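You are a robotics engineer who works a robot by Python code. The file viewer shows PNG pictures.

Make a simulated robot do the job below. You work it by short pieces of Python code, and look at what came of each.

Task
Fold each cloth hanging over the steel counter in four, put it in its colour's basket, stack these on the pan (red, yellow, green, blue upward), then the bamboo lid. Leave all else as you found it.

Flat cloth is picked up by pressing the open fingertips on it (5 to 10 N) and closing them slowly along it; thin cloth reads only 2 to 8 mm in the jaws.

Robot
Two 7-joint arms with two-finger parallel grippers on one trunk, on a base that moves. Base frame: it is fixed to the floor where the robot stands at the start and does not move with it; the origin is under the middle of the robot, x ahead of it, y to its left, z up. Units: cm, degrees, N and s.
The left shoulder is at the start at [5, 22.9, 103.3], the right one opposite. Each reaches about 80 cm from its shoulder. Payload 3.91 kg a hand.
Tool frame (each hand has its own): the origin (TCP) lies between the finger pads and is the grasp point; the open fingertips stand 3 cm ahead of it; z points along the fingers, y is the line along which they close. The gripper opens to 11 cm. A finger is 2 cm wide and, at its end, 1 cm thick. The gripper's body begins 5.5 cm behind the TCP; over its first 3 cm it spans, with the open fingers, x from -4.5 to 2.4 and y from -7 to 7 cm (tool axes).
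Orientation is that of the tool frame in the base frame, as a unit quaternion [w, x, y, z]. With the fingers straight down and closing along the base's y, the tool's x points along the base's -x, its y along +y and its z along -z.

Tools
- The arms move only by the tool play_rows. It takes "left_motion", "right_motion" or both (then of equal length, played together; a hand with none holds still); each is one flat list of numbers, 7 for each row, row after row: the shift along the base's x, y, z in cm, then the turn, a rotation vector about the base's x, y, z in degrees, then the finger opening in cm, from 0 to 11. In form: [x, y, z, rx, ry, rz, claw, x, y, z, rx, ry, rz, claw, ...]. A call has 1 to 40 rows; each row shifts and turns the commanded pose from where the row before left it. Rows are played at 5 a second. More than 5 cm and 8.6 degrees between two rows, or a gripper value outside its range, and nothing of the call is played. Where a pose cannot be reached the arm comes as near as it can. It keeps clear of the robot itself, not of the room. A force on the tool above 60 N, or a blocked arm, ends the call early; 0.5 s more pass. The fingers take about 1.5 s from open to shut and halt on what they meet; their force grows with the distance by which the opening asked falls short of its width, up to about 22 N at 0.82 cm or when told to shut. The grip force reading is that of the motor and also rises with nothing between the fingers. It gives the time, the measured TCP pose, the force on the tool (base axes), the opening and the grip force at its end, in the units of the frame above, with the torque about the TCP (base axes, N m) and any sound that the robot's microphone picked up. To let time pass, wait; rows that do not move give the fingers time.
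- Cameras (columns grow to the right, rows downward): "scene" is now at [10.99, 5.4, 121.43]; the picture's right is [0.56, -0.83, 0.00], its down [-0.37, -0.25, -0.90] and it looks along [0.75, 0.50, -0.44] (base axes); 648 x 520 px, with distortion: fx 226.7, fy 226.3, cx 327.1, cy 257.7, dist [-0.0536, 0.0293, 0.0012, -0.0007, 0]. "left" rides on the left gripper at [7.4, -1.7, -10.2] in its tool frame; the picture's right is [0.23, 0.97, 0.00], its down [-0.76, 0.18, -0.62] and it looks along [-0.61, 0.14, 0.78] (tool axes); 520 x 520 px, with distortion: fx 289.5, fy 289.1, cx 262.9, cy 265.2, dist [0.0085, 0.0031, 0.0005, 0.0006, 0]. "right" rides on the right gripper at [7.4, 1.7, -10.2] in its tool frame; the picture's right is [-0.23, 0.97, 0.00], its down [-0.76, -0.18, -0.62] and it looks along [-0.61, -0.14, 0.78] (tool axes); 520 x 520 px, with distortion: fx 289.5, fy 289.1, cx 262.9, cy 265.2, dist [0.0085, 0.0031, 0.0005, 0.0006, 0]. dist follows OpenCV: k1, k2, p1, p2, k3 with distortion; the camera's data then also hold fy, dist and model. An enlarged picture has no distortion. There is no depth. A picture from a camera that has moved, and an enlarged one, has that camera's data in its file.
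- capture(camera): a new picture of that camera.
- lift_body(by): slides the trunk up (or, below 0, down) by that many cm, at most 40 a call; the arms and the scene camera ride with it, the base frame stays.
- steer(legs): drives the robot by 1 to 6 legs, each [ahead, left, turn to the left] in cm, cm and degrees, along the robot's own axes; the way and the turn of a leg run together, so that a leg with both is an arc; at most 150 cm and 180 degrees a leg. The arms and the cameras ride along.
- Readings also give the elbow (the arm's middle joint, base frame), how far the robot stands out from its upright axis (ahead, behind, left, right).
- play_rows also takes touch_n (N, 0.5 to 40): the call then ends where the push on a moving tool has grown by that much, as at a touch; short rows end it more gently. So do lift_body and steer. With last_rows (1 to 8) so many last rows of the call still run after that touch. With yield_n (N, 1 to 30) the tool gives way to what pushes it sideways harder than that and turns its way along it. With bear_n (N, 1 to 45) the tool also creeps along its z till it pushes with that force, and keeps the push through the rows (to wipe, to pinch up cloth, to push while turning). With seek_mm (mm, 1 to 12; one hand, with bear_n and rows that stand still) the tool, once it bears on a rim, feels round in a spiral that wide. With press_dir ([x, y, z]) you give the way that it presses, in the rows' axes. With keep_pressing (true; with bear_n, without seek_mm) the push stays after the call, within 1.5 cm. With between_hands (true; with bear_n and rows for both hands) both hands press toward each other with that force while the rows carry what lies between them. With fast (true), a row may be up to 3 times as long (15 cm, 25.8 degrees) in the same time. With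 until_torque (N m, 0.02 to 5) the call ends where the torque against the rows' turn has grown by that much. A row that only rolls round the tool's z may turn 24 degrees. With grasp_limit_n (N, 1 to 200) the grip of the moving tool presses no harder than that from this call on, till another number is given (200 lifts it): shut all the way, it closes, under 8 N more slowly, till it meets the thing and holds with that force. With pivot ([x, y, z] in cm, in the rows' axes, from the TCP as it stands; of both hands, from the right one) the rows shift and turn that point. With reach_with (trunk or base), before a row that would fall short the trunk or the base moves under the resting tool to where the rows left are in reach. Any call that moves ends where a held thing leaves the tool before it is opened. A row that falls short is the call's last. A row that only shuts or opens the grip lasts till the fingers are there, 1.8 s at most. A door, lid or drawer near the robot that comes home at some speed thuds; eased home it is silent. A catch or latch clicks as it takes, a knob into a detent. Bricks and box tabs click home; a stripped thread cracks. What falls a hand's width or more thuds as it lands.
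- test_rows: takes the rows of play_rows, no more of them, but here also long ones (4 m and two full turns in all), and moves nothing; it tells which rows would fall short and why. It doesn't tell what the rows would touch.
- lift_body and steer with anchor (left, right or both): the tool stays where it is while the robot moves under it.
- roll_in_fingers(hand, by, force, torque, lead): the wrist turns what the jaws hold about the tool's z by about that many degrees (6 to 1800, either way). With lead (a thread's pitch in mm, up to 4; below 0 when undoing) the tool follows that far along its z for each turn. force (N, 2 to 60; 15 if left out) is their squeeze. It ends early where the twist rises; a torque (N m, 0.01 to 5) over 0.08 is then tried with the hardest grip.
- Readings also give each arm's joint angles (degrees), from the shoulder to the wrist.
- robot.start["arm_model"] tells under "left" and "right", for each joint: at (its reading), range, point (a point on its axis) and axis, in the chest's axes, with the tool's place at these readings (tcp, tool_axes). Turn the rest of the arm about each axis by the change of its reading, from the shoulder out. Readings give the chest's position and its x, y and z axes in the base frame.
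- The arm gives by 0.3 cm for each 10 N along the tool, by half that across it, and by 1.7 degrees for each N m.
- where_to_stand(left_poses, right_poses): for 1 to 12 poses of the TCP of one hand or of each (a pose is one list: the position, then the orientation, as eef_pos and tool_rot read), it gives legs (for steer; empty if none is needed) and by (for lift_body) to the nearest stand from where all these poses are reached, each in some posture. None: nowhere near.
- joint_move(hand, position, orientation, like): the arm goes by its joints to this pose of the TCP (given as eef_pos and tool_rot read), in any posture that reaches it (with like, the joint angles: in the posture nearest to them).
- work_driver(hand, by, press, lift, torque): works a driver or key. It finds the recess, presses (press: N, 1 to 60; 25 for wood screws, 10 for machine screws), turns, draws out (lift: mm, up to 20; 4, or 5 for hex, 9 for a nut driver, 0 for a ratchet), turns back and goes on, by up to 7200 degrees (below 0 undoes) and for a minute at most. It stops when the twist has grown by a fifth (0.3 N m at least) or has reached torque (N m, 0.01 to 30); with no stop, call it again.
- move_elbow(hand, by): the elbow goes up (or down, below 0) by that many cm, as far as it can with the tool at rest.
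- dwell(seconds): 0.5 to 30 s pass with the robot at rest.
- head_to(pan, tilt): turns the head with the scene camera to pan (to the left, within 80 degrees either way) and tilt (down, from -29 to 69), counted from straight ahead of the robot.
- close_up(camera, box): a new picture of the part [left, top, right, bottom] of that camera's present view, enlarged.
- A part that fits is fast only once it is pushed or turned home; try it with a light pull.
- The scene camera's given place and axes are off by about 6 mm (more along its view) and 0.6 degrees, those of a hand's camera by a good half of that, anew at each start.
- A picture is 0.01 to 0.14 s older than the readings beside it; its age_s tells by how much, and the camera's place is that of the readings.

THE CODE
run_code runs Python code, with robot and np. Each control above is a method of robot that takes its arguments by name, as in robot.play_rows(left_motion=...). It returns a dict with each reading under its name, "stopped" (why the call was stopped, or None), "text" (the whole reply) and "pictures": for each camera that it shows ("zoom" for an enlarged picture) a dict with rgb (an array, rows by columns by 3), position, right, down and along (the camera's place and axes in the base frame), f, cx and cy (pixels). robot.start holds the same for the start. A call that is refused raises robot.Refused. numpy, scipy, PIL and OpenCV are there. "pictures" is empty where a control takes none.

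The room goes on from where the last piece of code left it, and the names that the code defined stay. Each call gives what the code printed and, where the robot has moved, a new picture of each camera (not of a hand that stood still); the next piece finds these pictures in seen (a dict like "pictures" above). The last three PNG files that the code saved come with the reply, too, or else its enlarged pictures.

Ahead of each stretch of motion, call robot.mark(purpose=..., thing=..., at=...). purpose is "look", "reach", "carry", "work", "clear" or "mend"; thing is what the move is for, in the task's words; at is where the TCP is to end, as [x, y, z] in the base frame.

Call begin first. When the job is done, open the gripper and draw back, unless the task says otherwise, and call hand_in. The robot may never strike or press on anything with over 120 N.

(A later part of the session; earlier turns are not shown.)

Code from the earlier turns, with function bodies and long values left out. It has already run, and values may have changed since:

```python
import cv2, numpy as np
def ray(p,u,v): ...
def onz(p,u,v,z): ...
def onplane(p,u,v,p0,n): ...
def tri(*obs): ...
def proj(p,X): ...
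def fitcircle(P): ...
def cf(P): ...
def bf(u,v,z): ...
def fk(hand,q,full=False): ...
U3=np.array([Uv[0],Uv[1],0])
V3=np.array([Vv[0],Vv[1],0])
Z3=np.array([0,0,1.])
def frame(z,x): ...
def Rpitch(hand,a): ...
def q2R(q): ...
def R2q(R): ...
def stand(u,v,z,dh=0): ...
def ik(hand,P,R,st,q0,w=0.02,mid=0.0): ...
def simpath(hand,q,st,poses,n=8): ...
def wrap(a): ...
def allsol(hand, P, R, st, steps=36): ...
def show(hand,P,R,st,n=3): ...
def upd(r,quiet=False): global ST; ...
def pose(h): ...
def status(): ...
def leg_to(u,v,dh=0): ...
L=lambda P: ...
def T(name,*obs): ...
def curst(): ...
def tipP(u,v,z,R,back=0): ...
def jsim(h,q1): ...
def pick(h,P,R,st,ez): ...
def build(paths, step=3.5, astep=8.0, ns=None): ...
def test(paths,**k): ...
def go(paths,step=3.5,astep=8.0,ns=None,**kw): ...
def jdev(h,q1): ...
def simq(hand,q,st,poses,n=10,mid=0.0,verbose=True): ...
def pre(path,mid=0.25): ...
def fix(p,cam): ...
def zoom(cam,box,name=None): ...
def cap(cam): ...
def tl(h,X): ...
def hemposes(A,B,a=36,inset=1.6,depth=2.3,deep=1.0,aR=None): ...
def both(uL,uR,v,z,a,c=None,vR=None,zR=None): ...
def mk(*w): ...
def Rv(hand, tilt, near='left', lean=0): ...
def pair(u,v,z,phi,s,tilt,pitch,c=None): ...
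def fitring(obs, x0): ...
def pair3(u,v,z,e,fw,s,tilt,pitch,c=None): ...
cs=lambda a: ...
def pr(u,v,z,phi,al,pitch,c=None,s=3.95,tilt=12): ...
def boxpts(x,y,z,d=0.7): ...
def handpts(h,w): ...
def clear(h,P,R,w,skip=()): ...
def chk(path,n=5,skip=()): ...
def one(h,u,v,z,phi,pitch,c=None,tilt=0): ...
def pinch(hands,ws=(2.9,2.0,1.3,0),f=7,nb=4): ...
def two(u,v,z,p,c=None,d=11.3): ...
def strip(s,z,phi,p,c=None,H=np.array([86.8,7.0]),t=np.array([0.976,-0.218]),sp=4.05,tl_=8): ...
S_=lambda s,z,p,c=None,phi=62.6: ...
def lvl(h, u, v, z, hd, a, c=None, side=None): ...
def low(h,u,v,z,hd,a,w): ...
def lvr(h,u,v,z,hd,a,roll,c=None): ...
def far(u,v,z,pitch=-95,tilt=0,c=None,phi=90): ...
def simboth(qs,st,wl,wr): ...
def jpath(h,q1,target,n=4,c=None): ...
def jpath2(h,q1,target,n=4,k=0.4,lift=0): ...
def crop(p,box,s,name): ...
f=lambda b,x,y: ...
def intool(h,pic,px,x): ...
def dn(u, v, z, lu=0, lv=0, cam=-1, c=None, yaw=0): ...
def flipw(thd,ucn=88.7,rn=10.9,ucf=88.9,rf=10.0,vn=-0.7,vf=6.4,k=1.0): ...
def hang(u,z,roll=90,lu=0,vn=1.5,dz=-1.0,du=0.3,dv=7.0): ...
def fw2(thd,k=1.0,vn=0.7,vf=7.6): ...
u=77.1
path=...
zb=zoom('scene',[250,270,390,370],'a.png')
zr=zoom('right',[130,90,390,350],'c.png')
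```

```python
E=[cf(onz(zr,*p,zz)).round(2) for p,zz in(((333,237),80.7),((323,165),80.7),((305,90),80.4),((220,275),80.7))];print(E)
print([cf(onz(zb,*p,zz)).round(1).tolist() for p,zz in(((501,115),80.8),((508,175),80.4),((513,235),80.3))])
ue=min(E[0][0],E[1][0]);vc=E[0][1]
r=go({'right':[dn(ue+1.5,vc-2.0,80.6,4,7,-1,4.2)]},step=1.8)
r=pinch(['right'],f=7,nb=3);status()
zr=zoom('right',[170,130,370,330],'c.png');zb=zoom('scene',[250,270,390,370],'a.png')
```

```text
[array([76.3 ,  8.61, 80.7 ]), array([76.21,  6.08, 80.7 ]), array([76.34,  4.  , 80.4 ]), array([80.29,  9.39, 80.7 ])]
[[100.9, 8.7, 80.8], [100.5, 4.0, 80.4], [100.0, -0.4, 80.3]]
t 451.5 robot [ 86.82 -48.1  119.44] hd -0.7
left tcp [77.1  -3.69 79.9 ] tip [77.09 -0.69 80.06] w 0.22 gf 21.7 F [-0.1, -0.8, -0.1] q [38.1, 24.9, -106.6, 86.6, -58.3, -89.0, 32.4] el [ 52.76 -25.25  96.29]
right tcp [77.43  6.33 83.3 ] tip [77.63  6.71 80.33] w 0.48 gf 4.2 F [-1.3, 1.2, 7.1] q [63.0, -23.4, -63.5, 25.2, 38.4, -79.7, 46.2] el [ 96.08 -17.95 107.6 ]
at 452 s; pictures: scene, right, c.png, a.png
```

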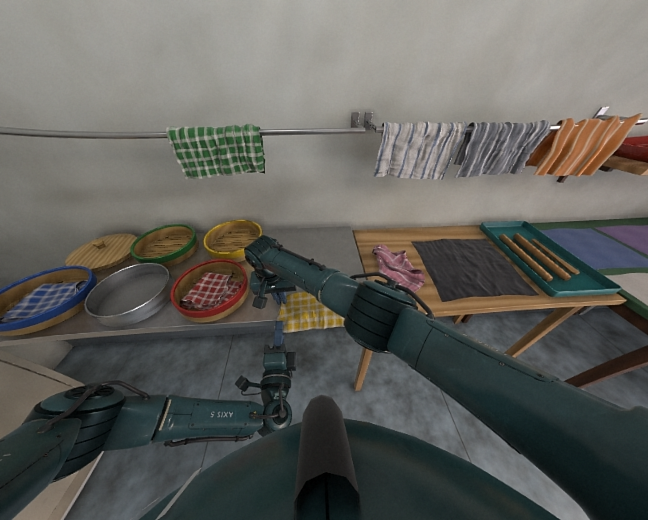

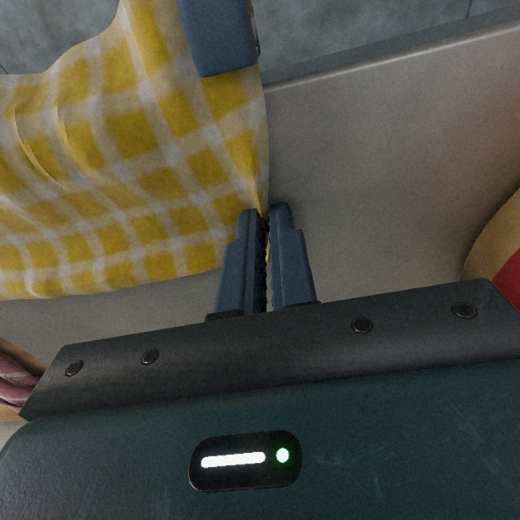

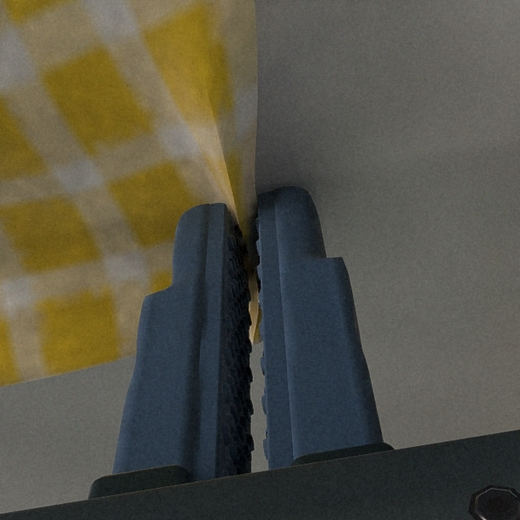

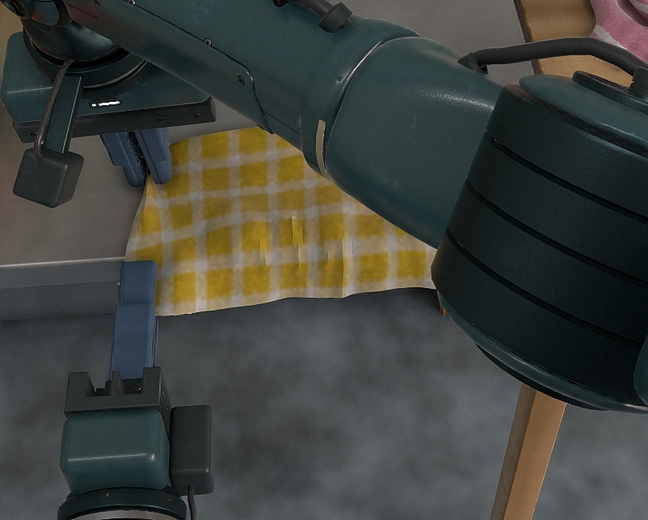

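```python
def fw3(thd,k=1.0,dv=0): return flipw(thd,88.2,10.9,88.4,10.0,-0.7+dv,6.7+dv,k)
W=[fw3(22,0.99,1.0),fw3(48,1.0,2.0),fw3(72,1.0,2.2)]
path=mk(*W);pre(path);r=test(path,astep=8.4)
robot.mark(purpose='work',thing='yellow cloth',at=L(fw3(175)[0][0]))
r=go(path,astep=8.4);status()
zb=zoom('scene',[280,250,400,350],'a.png')
```

```text
left [  41.   27. -103.   95.  -56.  -88.    3.] 0.0 elbow [ 51.72 -24.44  97.54] min z 96.5
  left [  44.   25. -100.  101.  -50.  -89.  -31.] 0.0 elbow [ 52.69 -22.86  98.42] min z 97.6
  left [ 46.  19. -99. 101. -47. -91. -60.] 0.0 elbow [ 55.73 -21.51  98.33] min z 98.3
  right [ 67. -16. -68.  36.  47. -85.  49.] 0.02 elbow [ 99.45 -15.98 108.57] min z 107.9
  right [ 70. -10. -69.  46.  52. -89.  50.] 0.0 elbow [102.97 -14.52 109.63] min z 108.6
  right [ 71.  -1. -70.  56.  57. -92.  51.] 0.0 elbow [107.47 -13.69 110.01] min z 109.6
10 rows: every row is in reach
t 454.0 robot [ 86.82 -48.1  119.37] hd -0.7
left tcp [84.8  -1.4  90.87] tip [84.8   1.6  90.86] w 0.22 gf 22.3 F [1.7, 0.0, -1.5] q [57.5, 16.3, -111.9, 101.3, -36.0, -98.7, -51.5] el [ 57.28 -17.55 102.41]
right tcp [85.38  8.54 92.82] tip [85.43  8.87 89.84] w 0.22 gf 22.5 F [-3.2, -0.7, 1.1] q [66.0, -3.6, -59.2, 55.5, 46.1, -96.3, 47.4] el [106.33 -14.55 107.72]
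at 454 s; pictures: scene, right, left, a.png
```

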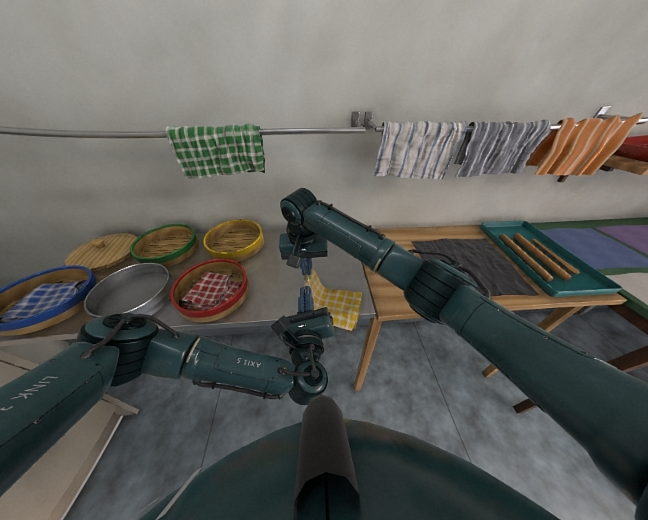

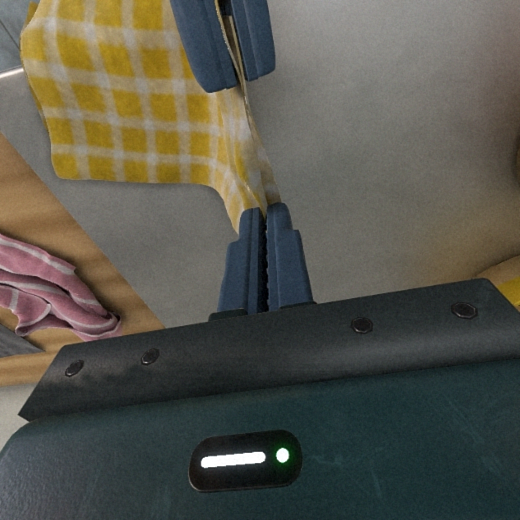

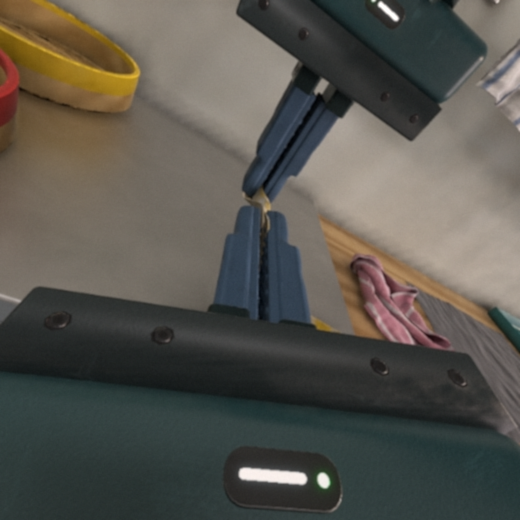

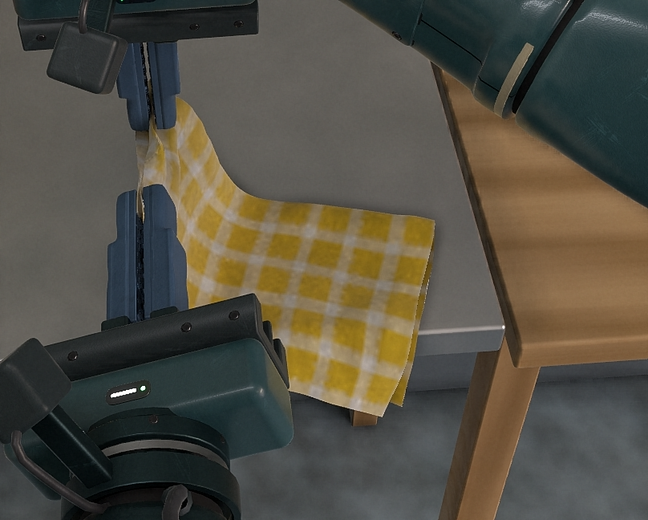

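```python
print([cf(onz(zb,*p,zz)).round(1).tolist() for p,zz in(((434,219),80.8),((420,325),80.3),((382,415),78.3),((402,405),78.3),((250,196),80.8))])
W=[(lvr('left',77.5,2.0,90.3,0,0,66),dn(78.0,9.1,89.3,2,8))]
path=mk(*W);pre(path);r=test(path)
r=go(path,step=2.0);status()
zb=zoom('scene',[265,250,385,350],'a.png')
```

```text
[[101.5, 7.3, 80.8], [99.4, 0.3, 80.3], [96.8, -3.8, 78.3], [98.0, -3.3, 78.3], [90.7, 9.9, 80.8]]
  left [  53.   31. -108.  108.  -44.  -91.  -45.] 0.0 elbow [ 49.99 -20.75 102.39] min z 102.2
  right [ 72. -19. -65.  34.  48. -88.  47.] 0.0 elbow [ 98.31 -15.42 111.25] min z 108.0
3 rows: every row is in reach
t 455.2 robot [ 86.82 -48.1  119.37] hd -0.7
left tcp [77.52 -0.98 90.3 ] tip [77.52  2.02 90.3 ] w 0.22 gf 21.7 F [-0.3, -1.1, -0.4] q [57.4, 29.4, -112.9, 107.5, -41.0, -93.8, -42.0] el [ 50.55 -19.47 103.69]
right tcp [77.95  8.62 92.19] tip [78.04  9.07 89.23] w 0.22 gf 22.5 F [-1.2, -0.2, 0.1] q [69.9, -18.6, -60.6, 35.9, 42.5, -89.1, 47.2] el [ 98.54 -15.56 110.39]
at 455 s; pictures: scene, right, left, a.png
```

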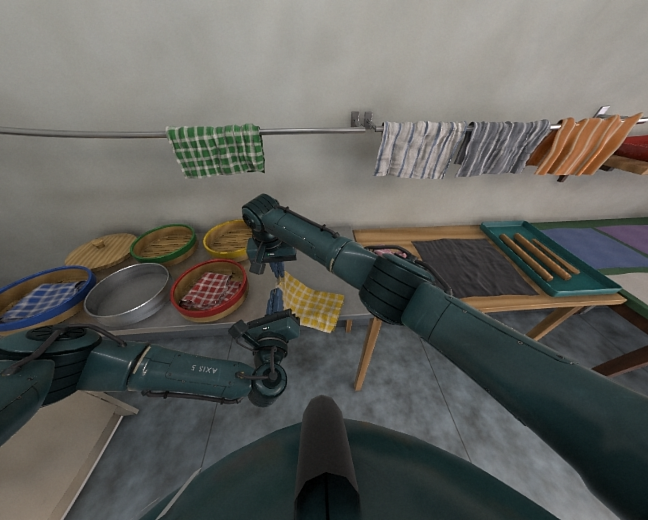

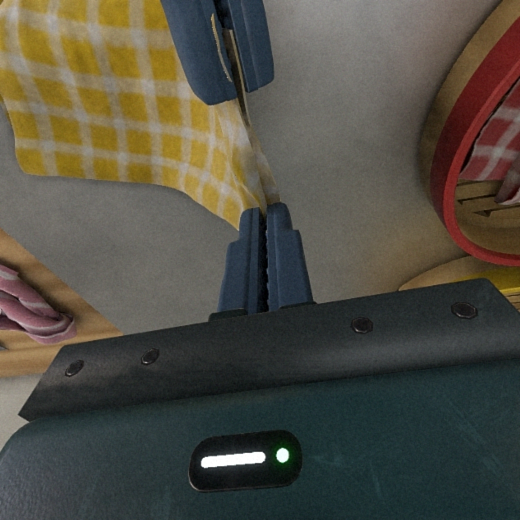

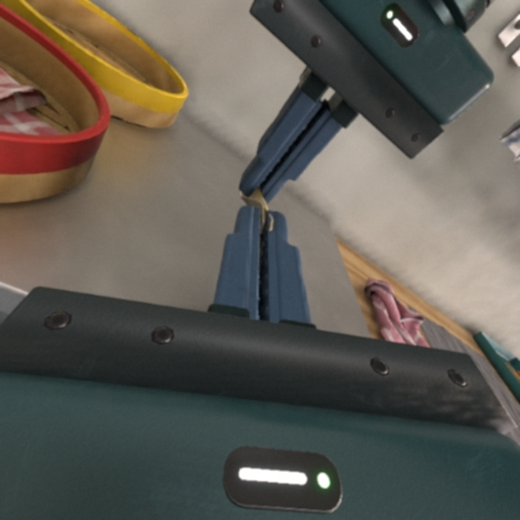

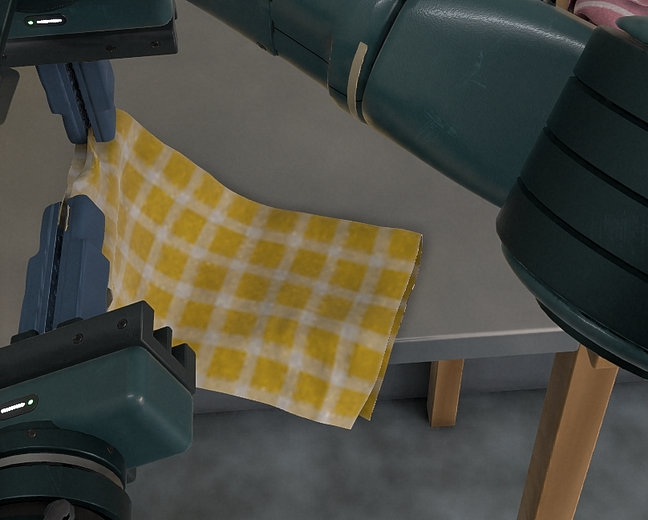

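```python
vn=2.6
W=[hang(84,98,80,vn=2.4),hang(96,106,90,vn=vn)]
path=mk(*W);pre(path)
robot.mark(purpose='mend',thing='yellow cloth',at=L(hang(97,81.7,175)[0][0]))
r=go(path,step=2.8);status()
zb=zoom('scene',[280,220,420,350],'a.png')
```

```text
left [  61.   21. -104.  112.  -33.  -98.  -69.] 0.0 elbow [ 54.78 -16.99 104.58] min z 103.8
  left [  65.   -0.  -94.  101.  -26. -102.  -92.] 0.0 elbow [ 66.29 -14.77 105.99] min z 104.6
  right [  74.   -5.  -59.   55.   52. -101.   49.] 0.0 elbow [105.76 -13.23 112.03] min z 110.3
  right [  81.   14.  -59.   70.   65. -109.   47.] 0.0 elbow [115.87 -12.92 115.54] min z 112.2
t 457.7 robot [ 86.82 -48.1  119.43] hd -0.7
left tcp [ 96.04  -0.44 105.96] tip [ 96.04   2.56 105.97] w 0.22 gf 21.2 F [0.8, -0.3, -1.0] q [72.7, -1.2, -100.7, 101.1, -17.5, -105.3, -83.4] el [ 66.85 -13.33 109.9 ]
right tcp [ 96.3    9.19 107.97] tip [ 96.31   9.54 104.99] w 0.22 gf 21.6 F [-1.7, -0.4, 0.3] q [81.6, 14.4, -60.2, 69.5, 66.1, -108.0, 47.1] el [116.05 -12.89 116.  ]
at 458 s; pictures: scene, right, left, a.png
```

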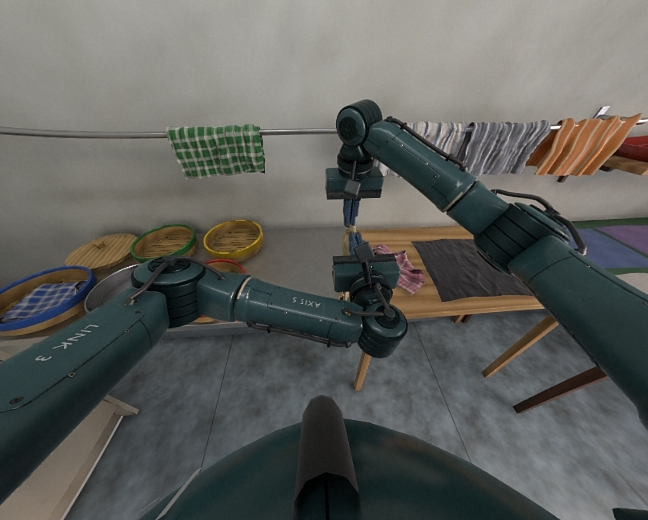

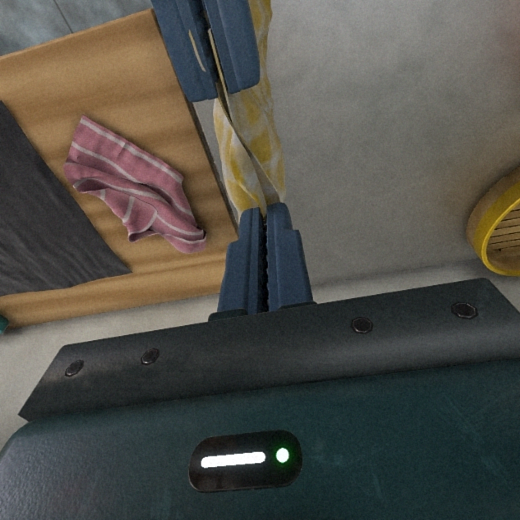

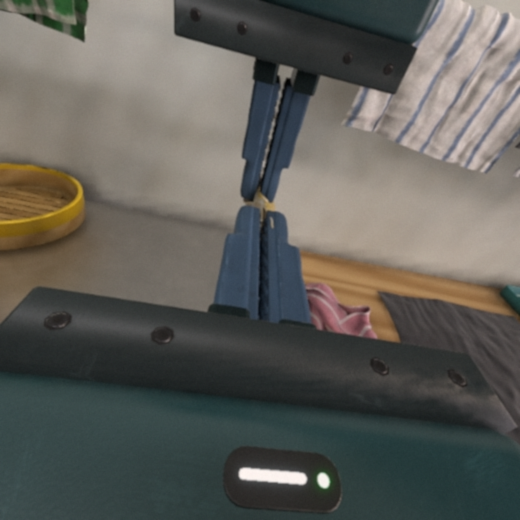

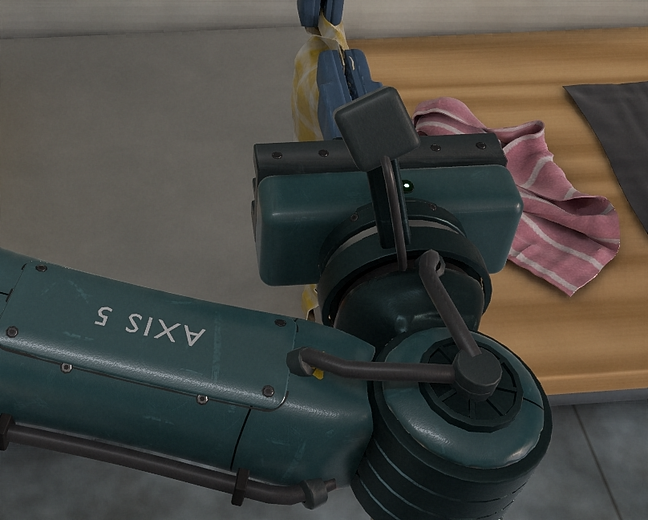

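```python
W=[hang(96.8,104.3,vn=vn),hang(92.3,101.3,88,vn=vn),hang(87.8,96.5,80,vn=vn),hang(83.3,91.5,70,3,vn=vn)]
path=mk(*W)
r=go(path,step=[2,2.4,2.6,2.6]);status()
zb=zoom('scene',[275,250,395,350],'a.png');zr=zoom('right',[0,0,300,300],'c.png')
```

```text
t 462.2 robot [ 86.82 -48.1  119.53] hd -0.7
left tcp [83.18 -0.43 91.53] tip [83.18  2.57 91.52] w 0.22 gf 21.7 F [0.1, -0.3, -1.1] q [58.4, 19.6, -111.3, 102.9, -36.2, -96.5, -49.5] el [ 55.57 -17.63 103.31]
right tcp [83.38  9.32 93.44] tip [83.54  9.69 90.47] w 0.22 gf 22.0 F [-1.1, -0.7, 0.3] q [73.6, -7.1, -71.8, 47.1, 56.9, -90.7, 49.9] el [104.35 -13.58 111.48]
at 462 s; pictures: scene, right, left, a.png, c.png
```

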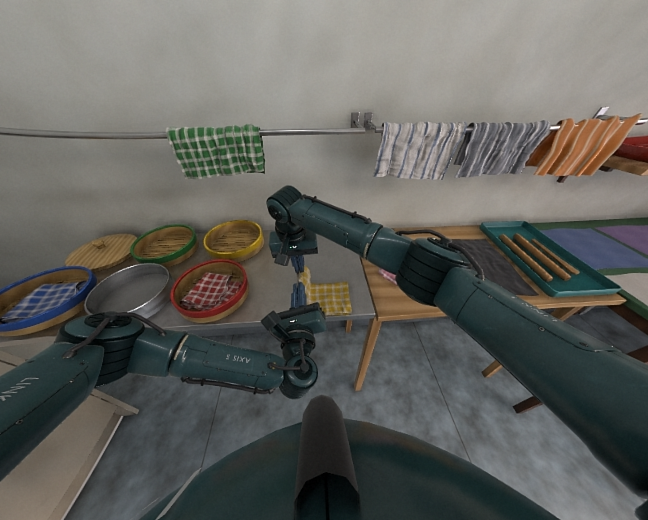

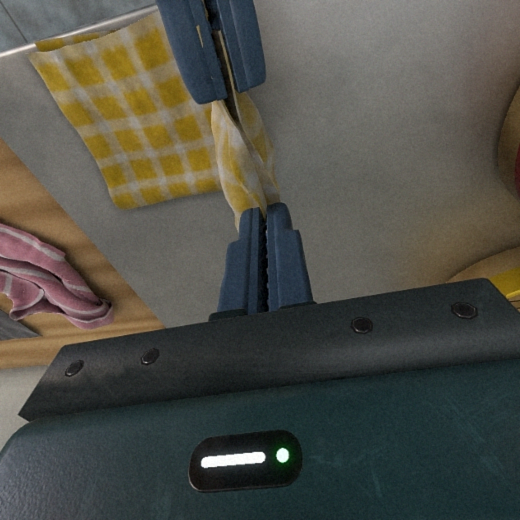

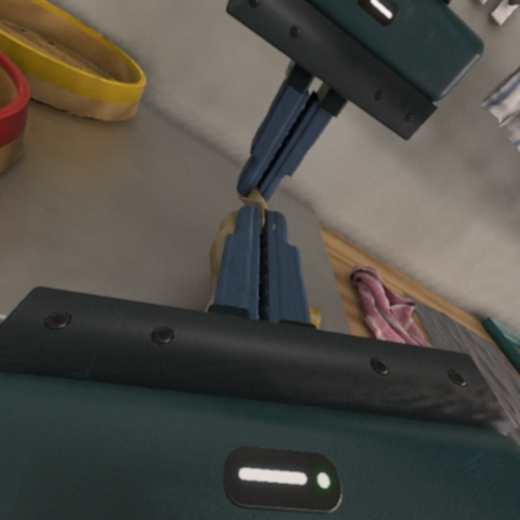

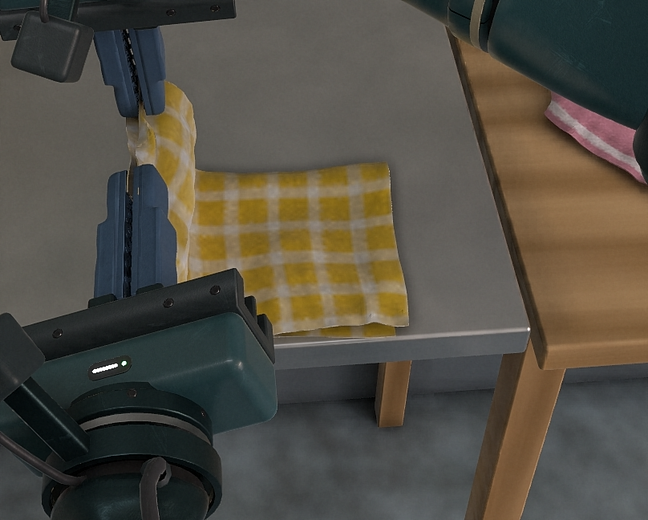

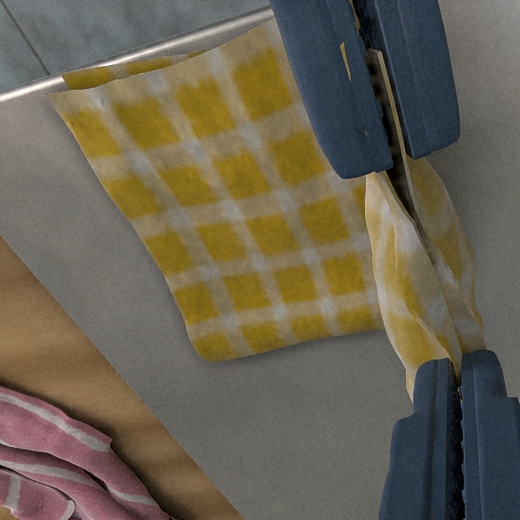

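```python
print([cf(onz(zb,*p,zz)).round(1).tolist() for p,zz in(((388,164),80.8),((397,255),80.4),((408,325),80.6),((394,335),80.2),((197,170),80.8))])
print([cf(onz(zr,*p,zz)).round(1).tolist() for p,zz in(((200,358),80.8),((130,225),80.4),((50,95),80.6),((62,74),80.2))])
def fw2(thd,k=1.0,a=0):
    t=np.radians(thd)
    return (lvr('left',85.3-10.5*k*np.cos(t),2.6,80.5+10.5*k*np.sin(t),0,a,thd),dn(85.6-9.7*k*np.cos(t),9.6,80.6+9.7*k*np.sin(t),np.interp(thd,[0,90,180],[4,0,-25]),7))
W=[fw2(98,0.98),fw2(125,0.97,-4),fw2(152,0.98,-10)]
path=mk(*W);pre(path)
robot.mark(purpose='work',thing='yellow cloth',at=L(fw2(174)[0][0]))
r=go(path,astep=8.4);status()
zb=zoom('scene',[275,250,395,350],'a.png');zr=zoom('right',[60,0,420,360],'c.png')
```

```text
[[97.9, 12.1, 80.8], [97.5, 5.3, 80.4], [97.3, 0.4, 80.6], [96.5, 0.1, 80.2], [86.0, 12.5, 80.8]]
[[98.4, 12.6, 80.8], [97.6, 6.0, 80.4], [97.2, 1.3, 80.6], [96.6, 0.9, 80.2]]
  left [  57.   13. -111.   97.  -35.  -97.  -77.] 0.0 elbow [ 59.13 -17.24 102.42] min z 102.4
  left [  56.    5. -110.   89.  -29.  -96. -104.] 0.0 elbow [ 63.36 -17.28 101.7 ] min z 101.7
  left [  55.   -1. -111.   81.  -22.  -92. -130.] 0.0 elbow [ 66.88 -17.77 101.24] min z 101.2
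  right [ 72.   3. -72.  58.  61. -88.  51.] 0.0 elbow [109.83 -13.46 110.35] min z 110.3
  right [ 68.  14. -70.  67.  66. -82.  48.] 0.0 elbow [115.57 -14.65 108.59] min z 108.6
  right [ 62.  20. -68.  68.  70. -74.  42.] 0.0 elbow [119.12 -16.55 106.46] min z 106.5
t 465.1 robot [ 86.82 -48.1  119.53] hd -0.7
left tcp [94.38 -0.43 85.83] tip [94.39  2.52 85.31] w 0.22 gf 22.3 F [-0.5, -0.9, 0.1] q [65.4, -6.8, -124.4, 81.1, -8.0, -95.0, -118.0] el [ 69.54 -15.38 105.79]
right tcp [94.92  9.14 87.96] tip [94.05  9.49 85.11] w 0.22 gf 22.0 F [-0.4, 0.4, -0.3] q [59.9, 19.5, -62.7, 68.3, 66.5, -77.1, 40.6] el [118.58 -16.98 105.42]
at 465 s; pictures: scene, right, left, a.png, c.png
```

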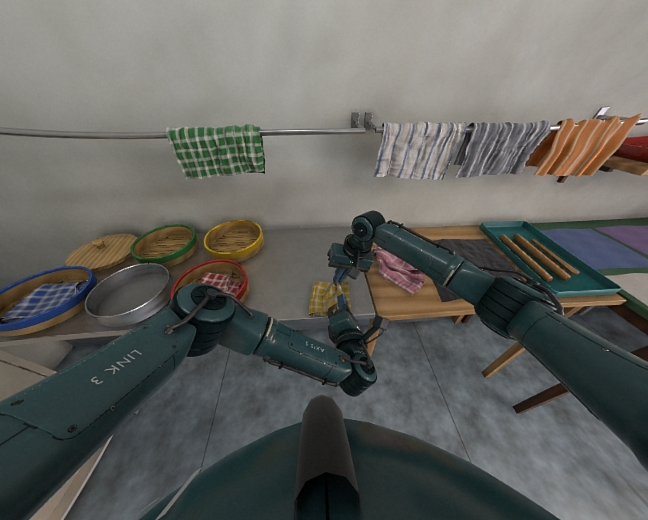

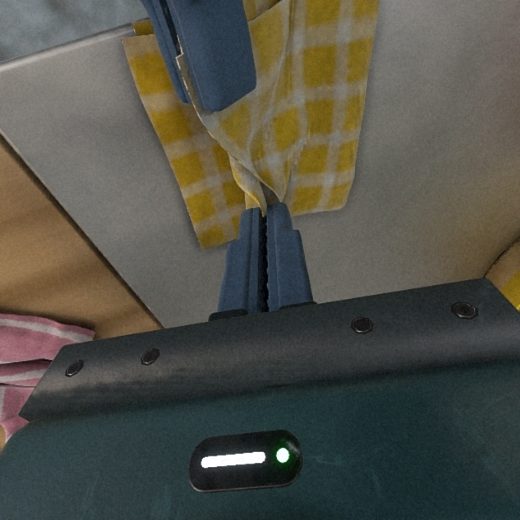

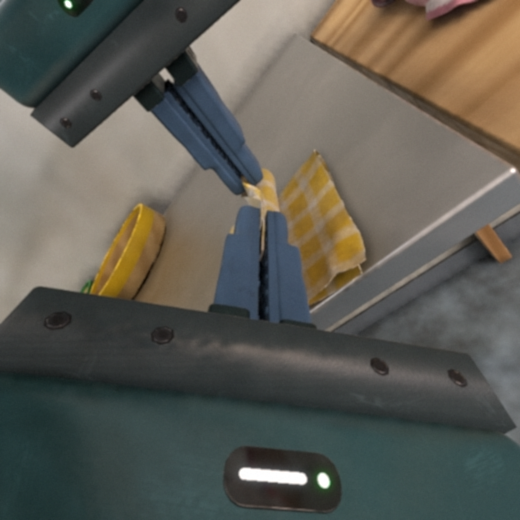

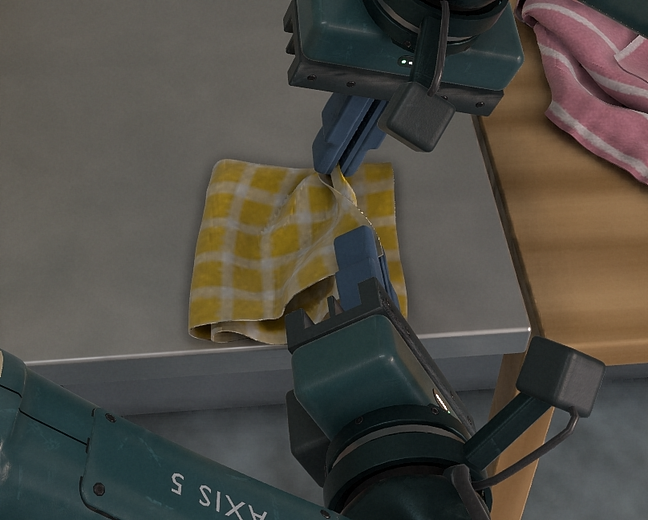

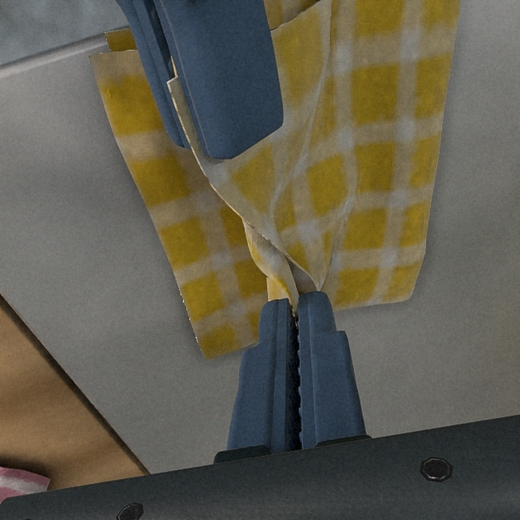

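```python
W=[(lvr('left',96.0,2.7,81.6,0,-18,177),dn(95.9,9.8,81.3,-24,7))]
path=mk(*W);pre(path)
r=go(path,step=1.3,astep=8.4)
z0=zoom('scene',[295,265,385,340],'b.png')
dl=list(-V3*0.52)
r=upd(robot.play_rows(left_motion=[0,0,0,0,0,0,0]*4+(dl+[0,0,0,0])*5,right_motion=[0,0,0,0,0,0,0]*4+(dl+[0,0,0,0])*5,bear_n=3,press_dir=[0,0,-1],keep_pressing=True));status()
zb=zoom('scene',[295,265,385,340],'a.png');zr=zoom('right',[110,0,460,350],'c.png')
```

```text
left [  63.  -10. -123.   75.   -2.  -88. -144.] 0.0 elbow [ 70.99 -16.19 104.96] min z 105.0
  right [ 55.  22. -60.  64.  72. -70.  31.] 0.0 elbow [119.9  -18.56 103.49] min z 103.5
t 468.7 robot [ 86.82 -48.1  119.5 ] hd -0.7
left tcp [96.02 -2.73 82.03] tip [96.02  0.13 81.11] w 0.22 gf 21.7 F [0.3, -0.8, 0.5] q [63.3, -10.9, -126.4, 77.4, -0.4, -91.8, -141.1] el [ 71.66 -16.38 104.9 ]
right tcp [97.1   6.93 83.71] tip [95.88  7.26 80.99] w 0.22 gf 21.9 F [-0.8, 0.2, 2.7] q [51.6, 25.1, -59.3, 72.0, 69.8, -70.1, 35.3] el [121.6  -20.06 102.42]
at 469 s; pictures: scene, right, left, b.png, a.png, c.png
```

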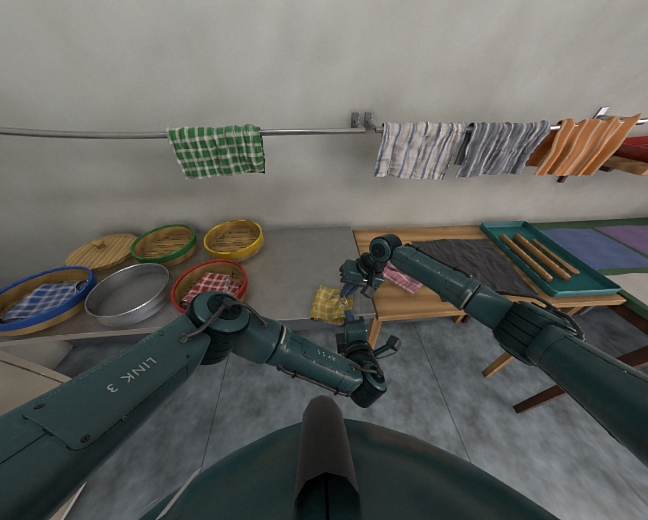

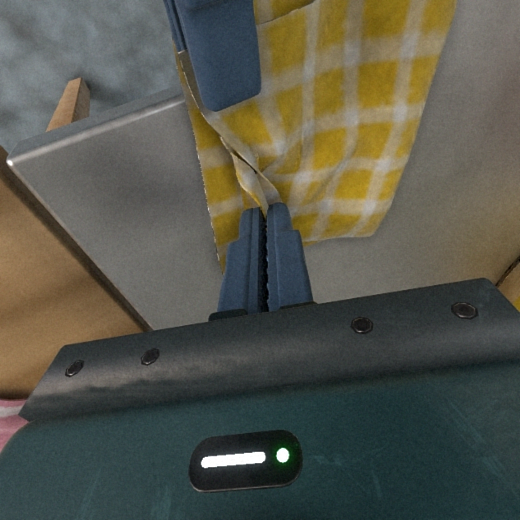

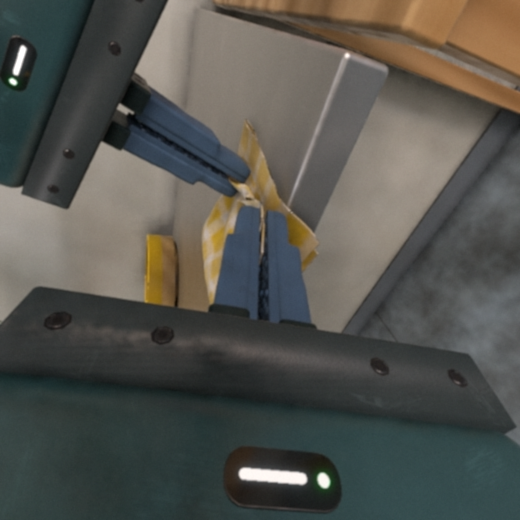

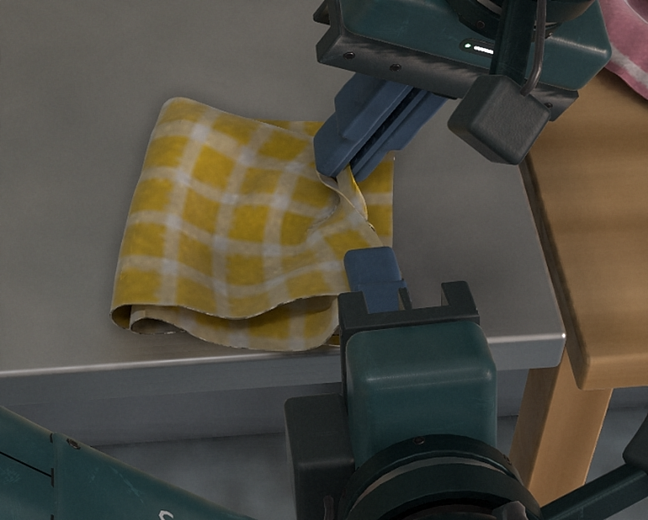

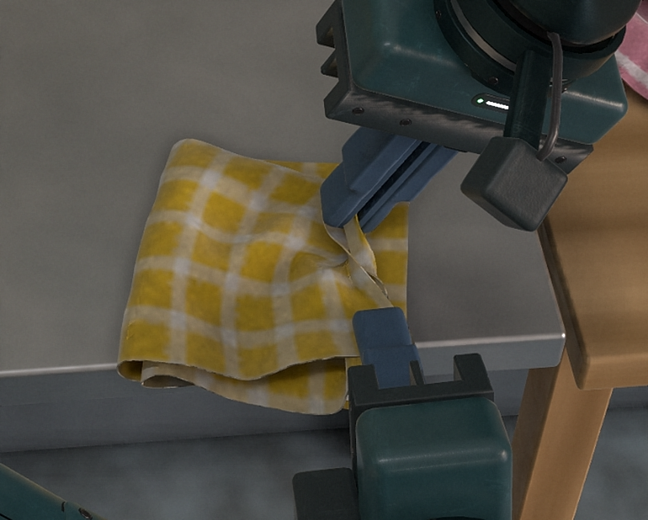

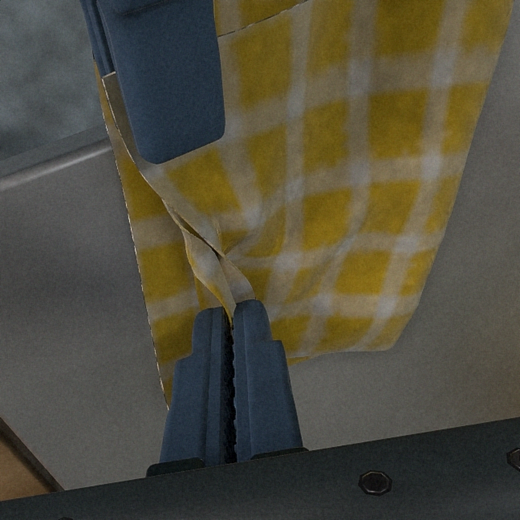

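```python
r=upd(robot.play_rows(right_motion=(list(-V3*0.5)+[0,0,0,0])*2,bear_n=3,press_dir=[0,0,-1],keep_pressing=True))
tgt=low('left',93.8,-5.6,75.6,-8,3,7.5)
path={'left':[lvr('left',96.0,-1.0,81.5,0,-17,177),lvr('left',96.0,-1.2,81.5,0,-17,177,2.2),lvr('left',96.0,-3.6,81.0,0,-13,177,2.6),lvr('left',95.8,-6.2,80.6,0,-6,172,3.0),lvr('left',94.8,-6.4,80.0,-4,0,86,4.5),tgt]}
pre(path)
robot.mark(purpose='reach',thing='yellow cloth',at=L(lvl('left',93.8,-0.7,80,-8,4)[0]))
r=go({'left':path['left'][:4]},step=[1.2,1,1.6,2],ns=[0,3,0,0])
r=go({'left':path['left'][4:]},astep=25,fast=True,ns=[5,5]);status()
zb=zoom('scene',[295,265,385,340],'a.png');zl=zoom('left',[130,60,390,320],'b.png');zr=zoom('right',[110,0,460,350],'c.png')
```

```text
left [  60.   -9. -123.   79.   -6.  -94. -145.] 0.0 elbow [ 70.69 -17.04 103.38] min z 103.4
  left [  57.   -8. -120.   80.  -10.  -94. -148.] 0.0 elbow [ 69.97 -17.59 102.26] min z 102.3
  left [  52.   -8. -120.   79.  -18.  -98. -148.] 0.0 elbow [ 70.05 -19.3  100.03] min z 100.0
  left [  45.   -8. -119.   76.  -31. -102. -144.] 0.0 elbow [ 69.96 -22.1   97.07] min z 97.1
  left [  31.    0. -105.   74.  -58.  -90.  -64.] 0.0 elbow [ 65.98 -27.34  92.59] min z 92.6
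  left [ 23.   4. -94.  73. -73. -80.  23.] 0.0 elbow [ 63.65 -30.49  90.95] min z 90.9
t 474.8 robot [ 86.82 -48.1  119.4 ] hd -0.7
left tcp [93.39 -8.73 79.17] tip [93.82 -5.76 79.34] w 7.51 gf 0.1 F [-1.0, -0.8, 0.3] q [28.1, 3.9, -101.2, 72.7, -66.8, -83.9, 24.3] el [ 63.92 -28.37  91.8 ]
right tcp [97.12  5.89 83.69] tip [95.9   6.22 80.97] w 0.22 gf 22.1 F [-0.3, 0.3, 2.6] q [50.5, 26.6, -59.3, 75.5, 69.2, -70.3, 37.2] el [122.32 -20.64 102.1 ]
at 475 s; pictures: scene, right, left, a.png, b.png, c.png
```

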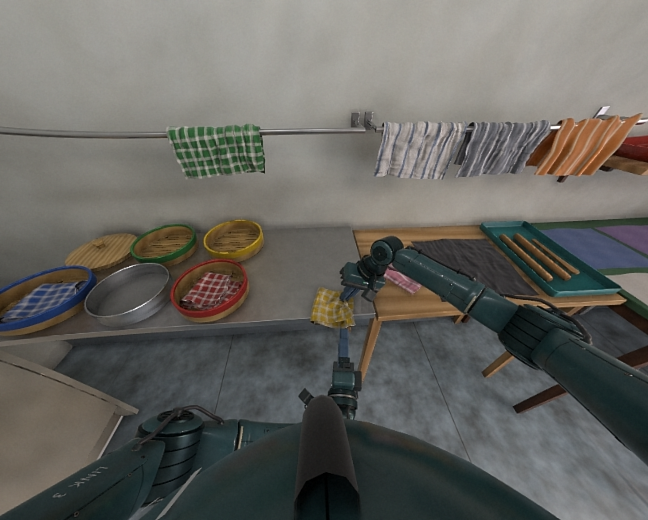

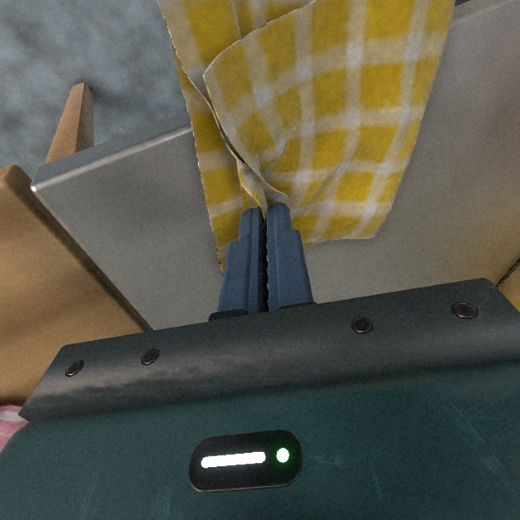

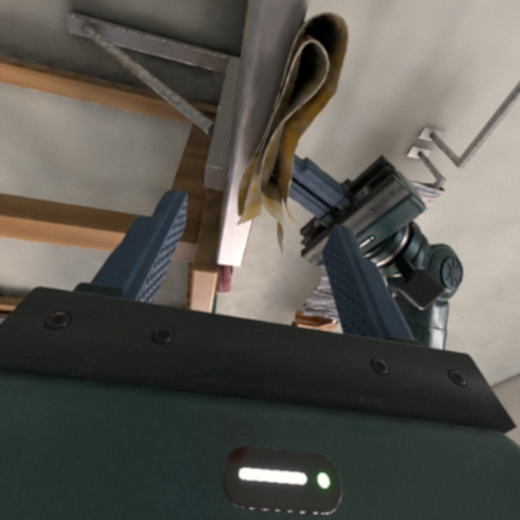

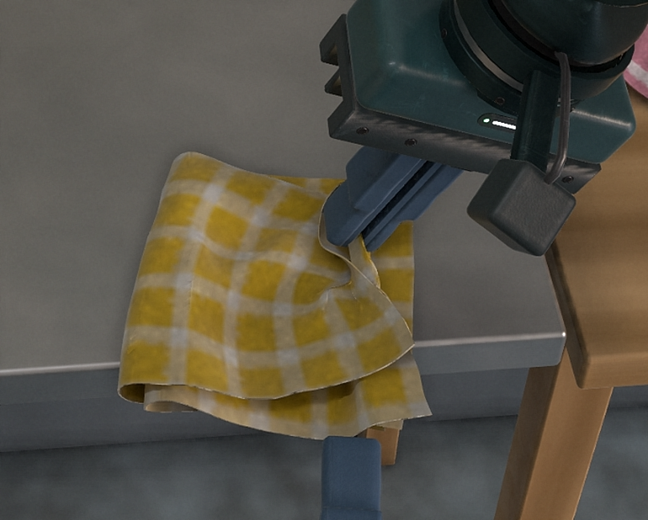

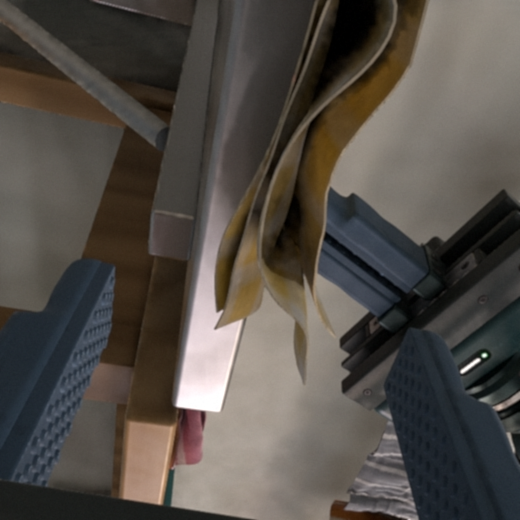

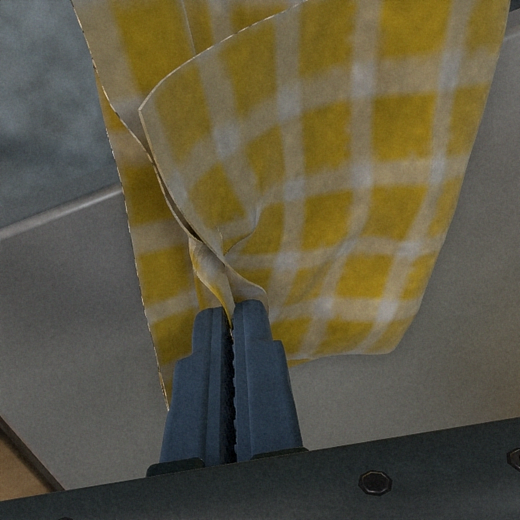

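```python
T('top corner',(zl,333,337),(zb,414,345));T('2nd corner',(zl,304,384),(zb,430,415));T('3rd corner',(zl,215,328),(zb,403,428))
for p in((250,398),(290,396),(330,387),(270,432),(320,437)): print(p,cf(onz(zb,*p,81.5)).round(1),cf(onz(zb,*p,80)).round(1))
u=92.4
path={'left':[low('left',u,-3.5,76.2,-8,5,7.5),low('left',u,-0.1,76.6,-8,7,7.3),low('left',u,-0.65,77.8,-8,6,6.2),low('left',u,-0.7,79.3,-8,4,4.2)]}
r=go(path,step=[2,1.8,1.0,1.0]);status()
zb=zoom('scene',[295,265,385,340],'a.png');zl=zoom('left',[150,100,370,320],'b.png')
```

```text
top corner [97.08 -1.68 82.77] [0.25, 0.25]
2nd corner [97.4  -4.04 81.6 ] [0.27, 0.27]
3rd corner [96.79 -2.69 78.48] [0.26, 0.26]
(250, 398) [90.7 -2.9 81.5] [90.8 -2.  80. ]
(290, 396) [92.3 -2.9 81.5] [92.4 -2.  80. ]
(330, 387) [93.9 -2.7 81.5] [94.1 -1.7 80. ]
(270, 432) [91.4 -4.4 81.5] [91.5 -3.5 80. ]
(320, 437) [93.3 -4.8 81.5] [93.4 -3.9 80. ]
t 477.2 robot [ 86.82 -48.1  119.4 ] hd -0.7
left tcp [91.95 -3.85 81.15] tip [92.36 -0.88 81.36] w 4.16 gf 0.0 F [-1.0, -1.1, 0.1] q [32.4, 6.5, -97.7, 74.0, -64.8, -79.3, 24.1] el [ 62.64 -26.27  93.12]
right tcp [97.12  5.9  83.69] tip [95.9   6.23 80.97] w 0.22 gf 22.3 F [-0.2, 0.3, 2.9] q [50.5, 26.6, -59.3, 75.5, 69.2, -70.3, 37.2] el [122.32 -20.64 102.1 ]
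at 477 s; pictures: scene, left, a.png, b.png
```

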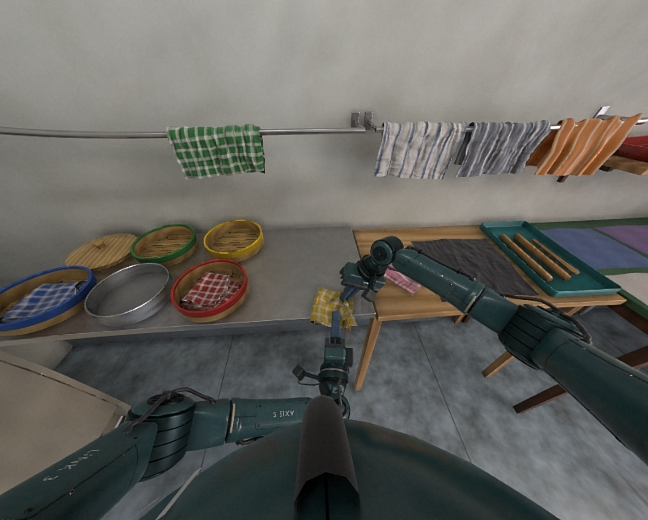

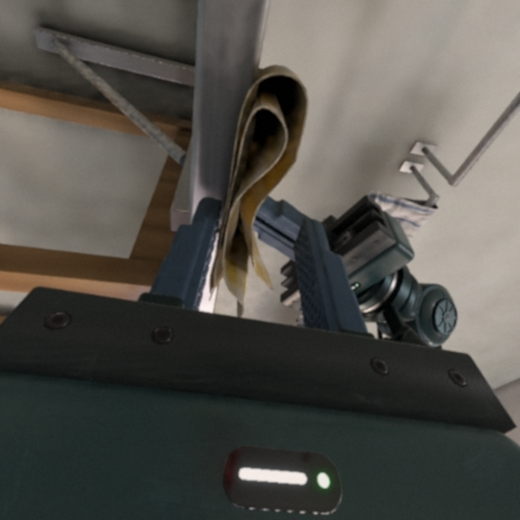

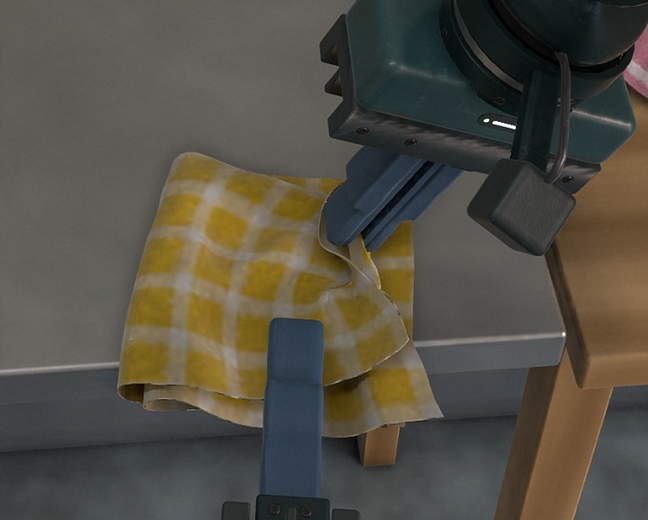

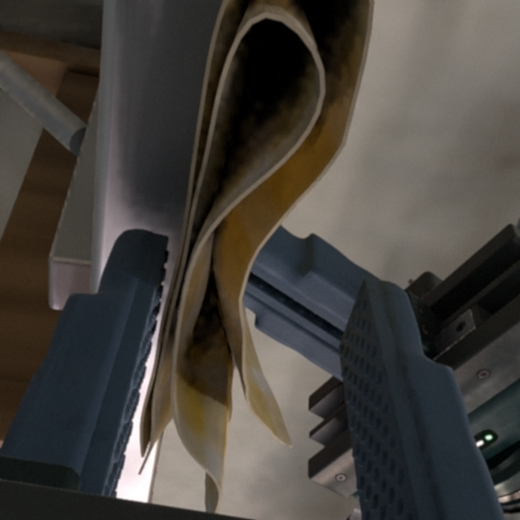

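```python
r=go({'left':[low('left',u,-0.6,80.0,-8,3,1.4),low('left',u,-0.55,80.15,-8,3,0.0)]},ns=[3,1]);status()
P,R=pose('right')
robot.mark(purpose='clear',thing='yellow cloth',at=L(P+10*Z3+2*U3))
r=go({'right':[(P+0.6*Z3,None,1.8),(P-3*R[:,2]+1.0*Z3,R,2.6),(P+10*Z3+2*U3,R,4.0)]},ns=[3,2,2]);status()
zb=zoom('scene',[295,265,385,340],'a.png');zl=zoom('left',[130,0,390,260],'b.png');zr=zoom('right',[110,0,460,350],'c.png')
```

```text
t 478.5 robot [ 86.82 -48.1  119.4 ] hd -0.7
left tcp [92.   -3.56 80.  ] tip [92.4  -0.59 80.16] w 0.32 gf 22.1 F [-1.1, -1.1, 0.0] q [31.9, 5.5, -97.4, 71.1, -64.5, -78.3, 25.9] el [ 63.17 -26.54  92.91]
right tcp [97.12  5.89 83.69] tip [95.9   6.22 80.97] w 0.22 gf 21.9 F [-0.2, 0.5, 2.9] q [50.5, 26.6, -59.3, 75.5, 69.2, -70.3, 37.2] el [122.32 -20.64 102.1 ]
t 480.3 robot [ 86.82 -48.1  119.4 ] hd -0.7
left tcp [92.   -3.53 80.01] tip [92.4  -0.56 80.17] w 0.32 gf 21.4 F [-1.2, -1.2, 0.0] q [31.9, 5.5, -97.4, 71.1, -64.5, -78.3, 25.8] el [ 63.09 -26.51  92.91]
right tcp [99.14  5.9  93.57] tip [97.92  6.22 90.85] w 4.06 gf 0.0 F [-0.4, 0.0, -0.3] q [57.0, 31.4, -54.6, 84.5, 74.1, -81.5, 42.3] el [124.73 -19.73 105.5 ]
at 480 s; pictures: scene, right, left, a.png, b.png, c.png
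```

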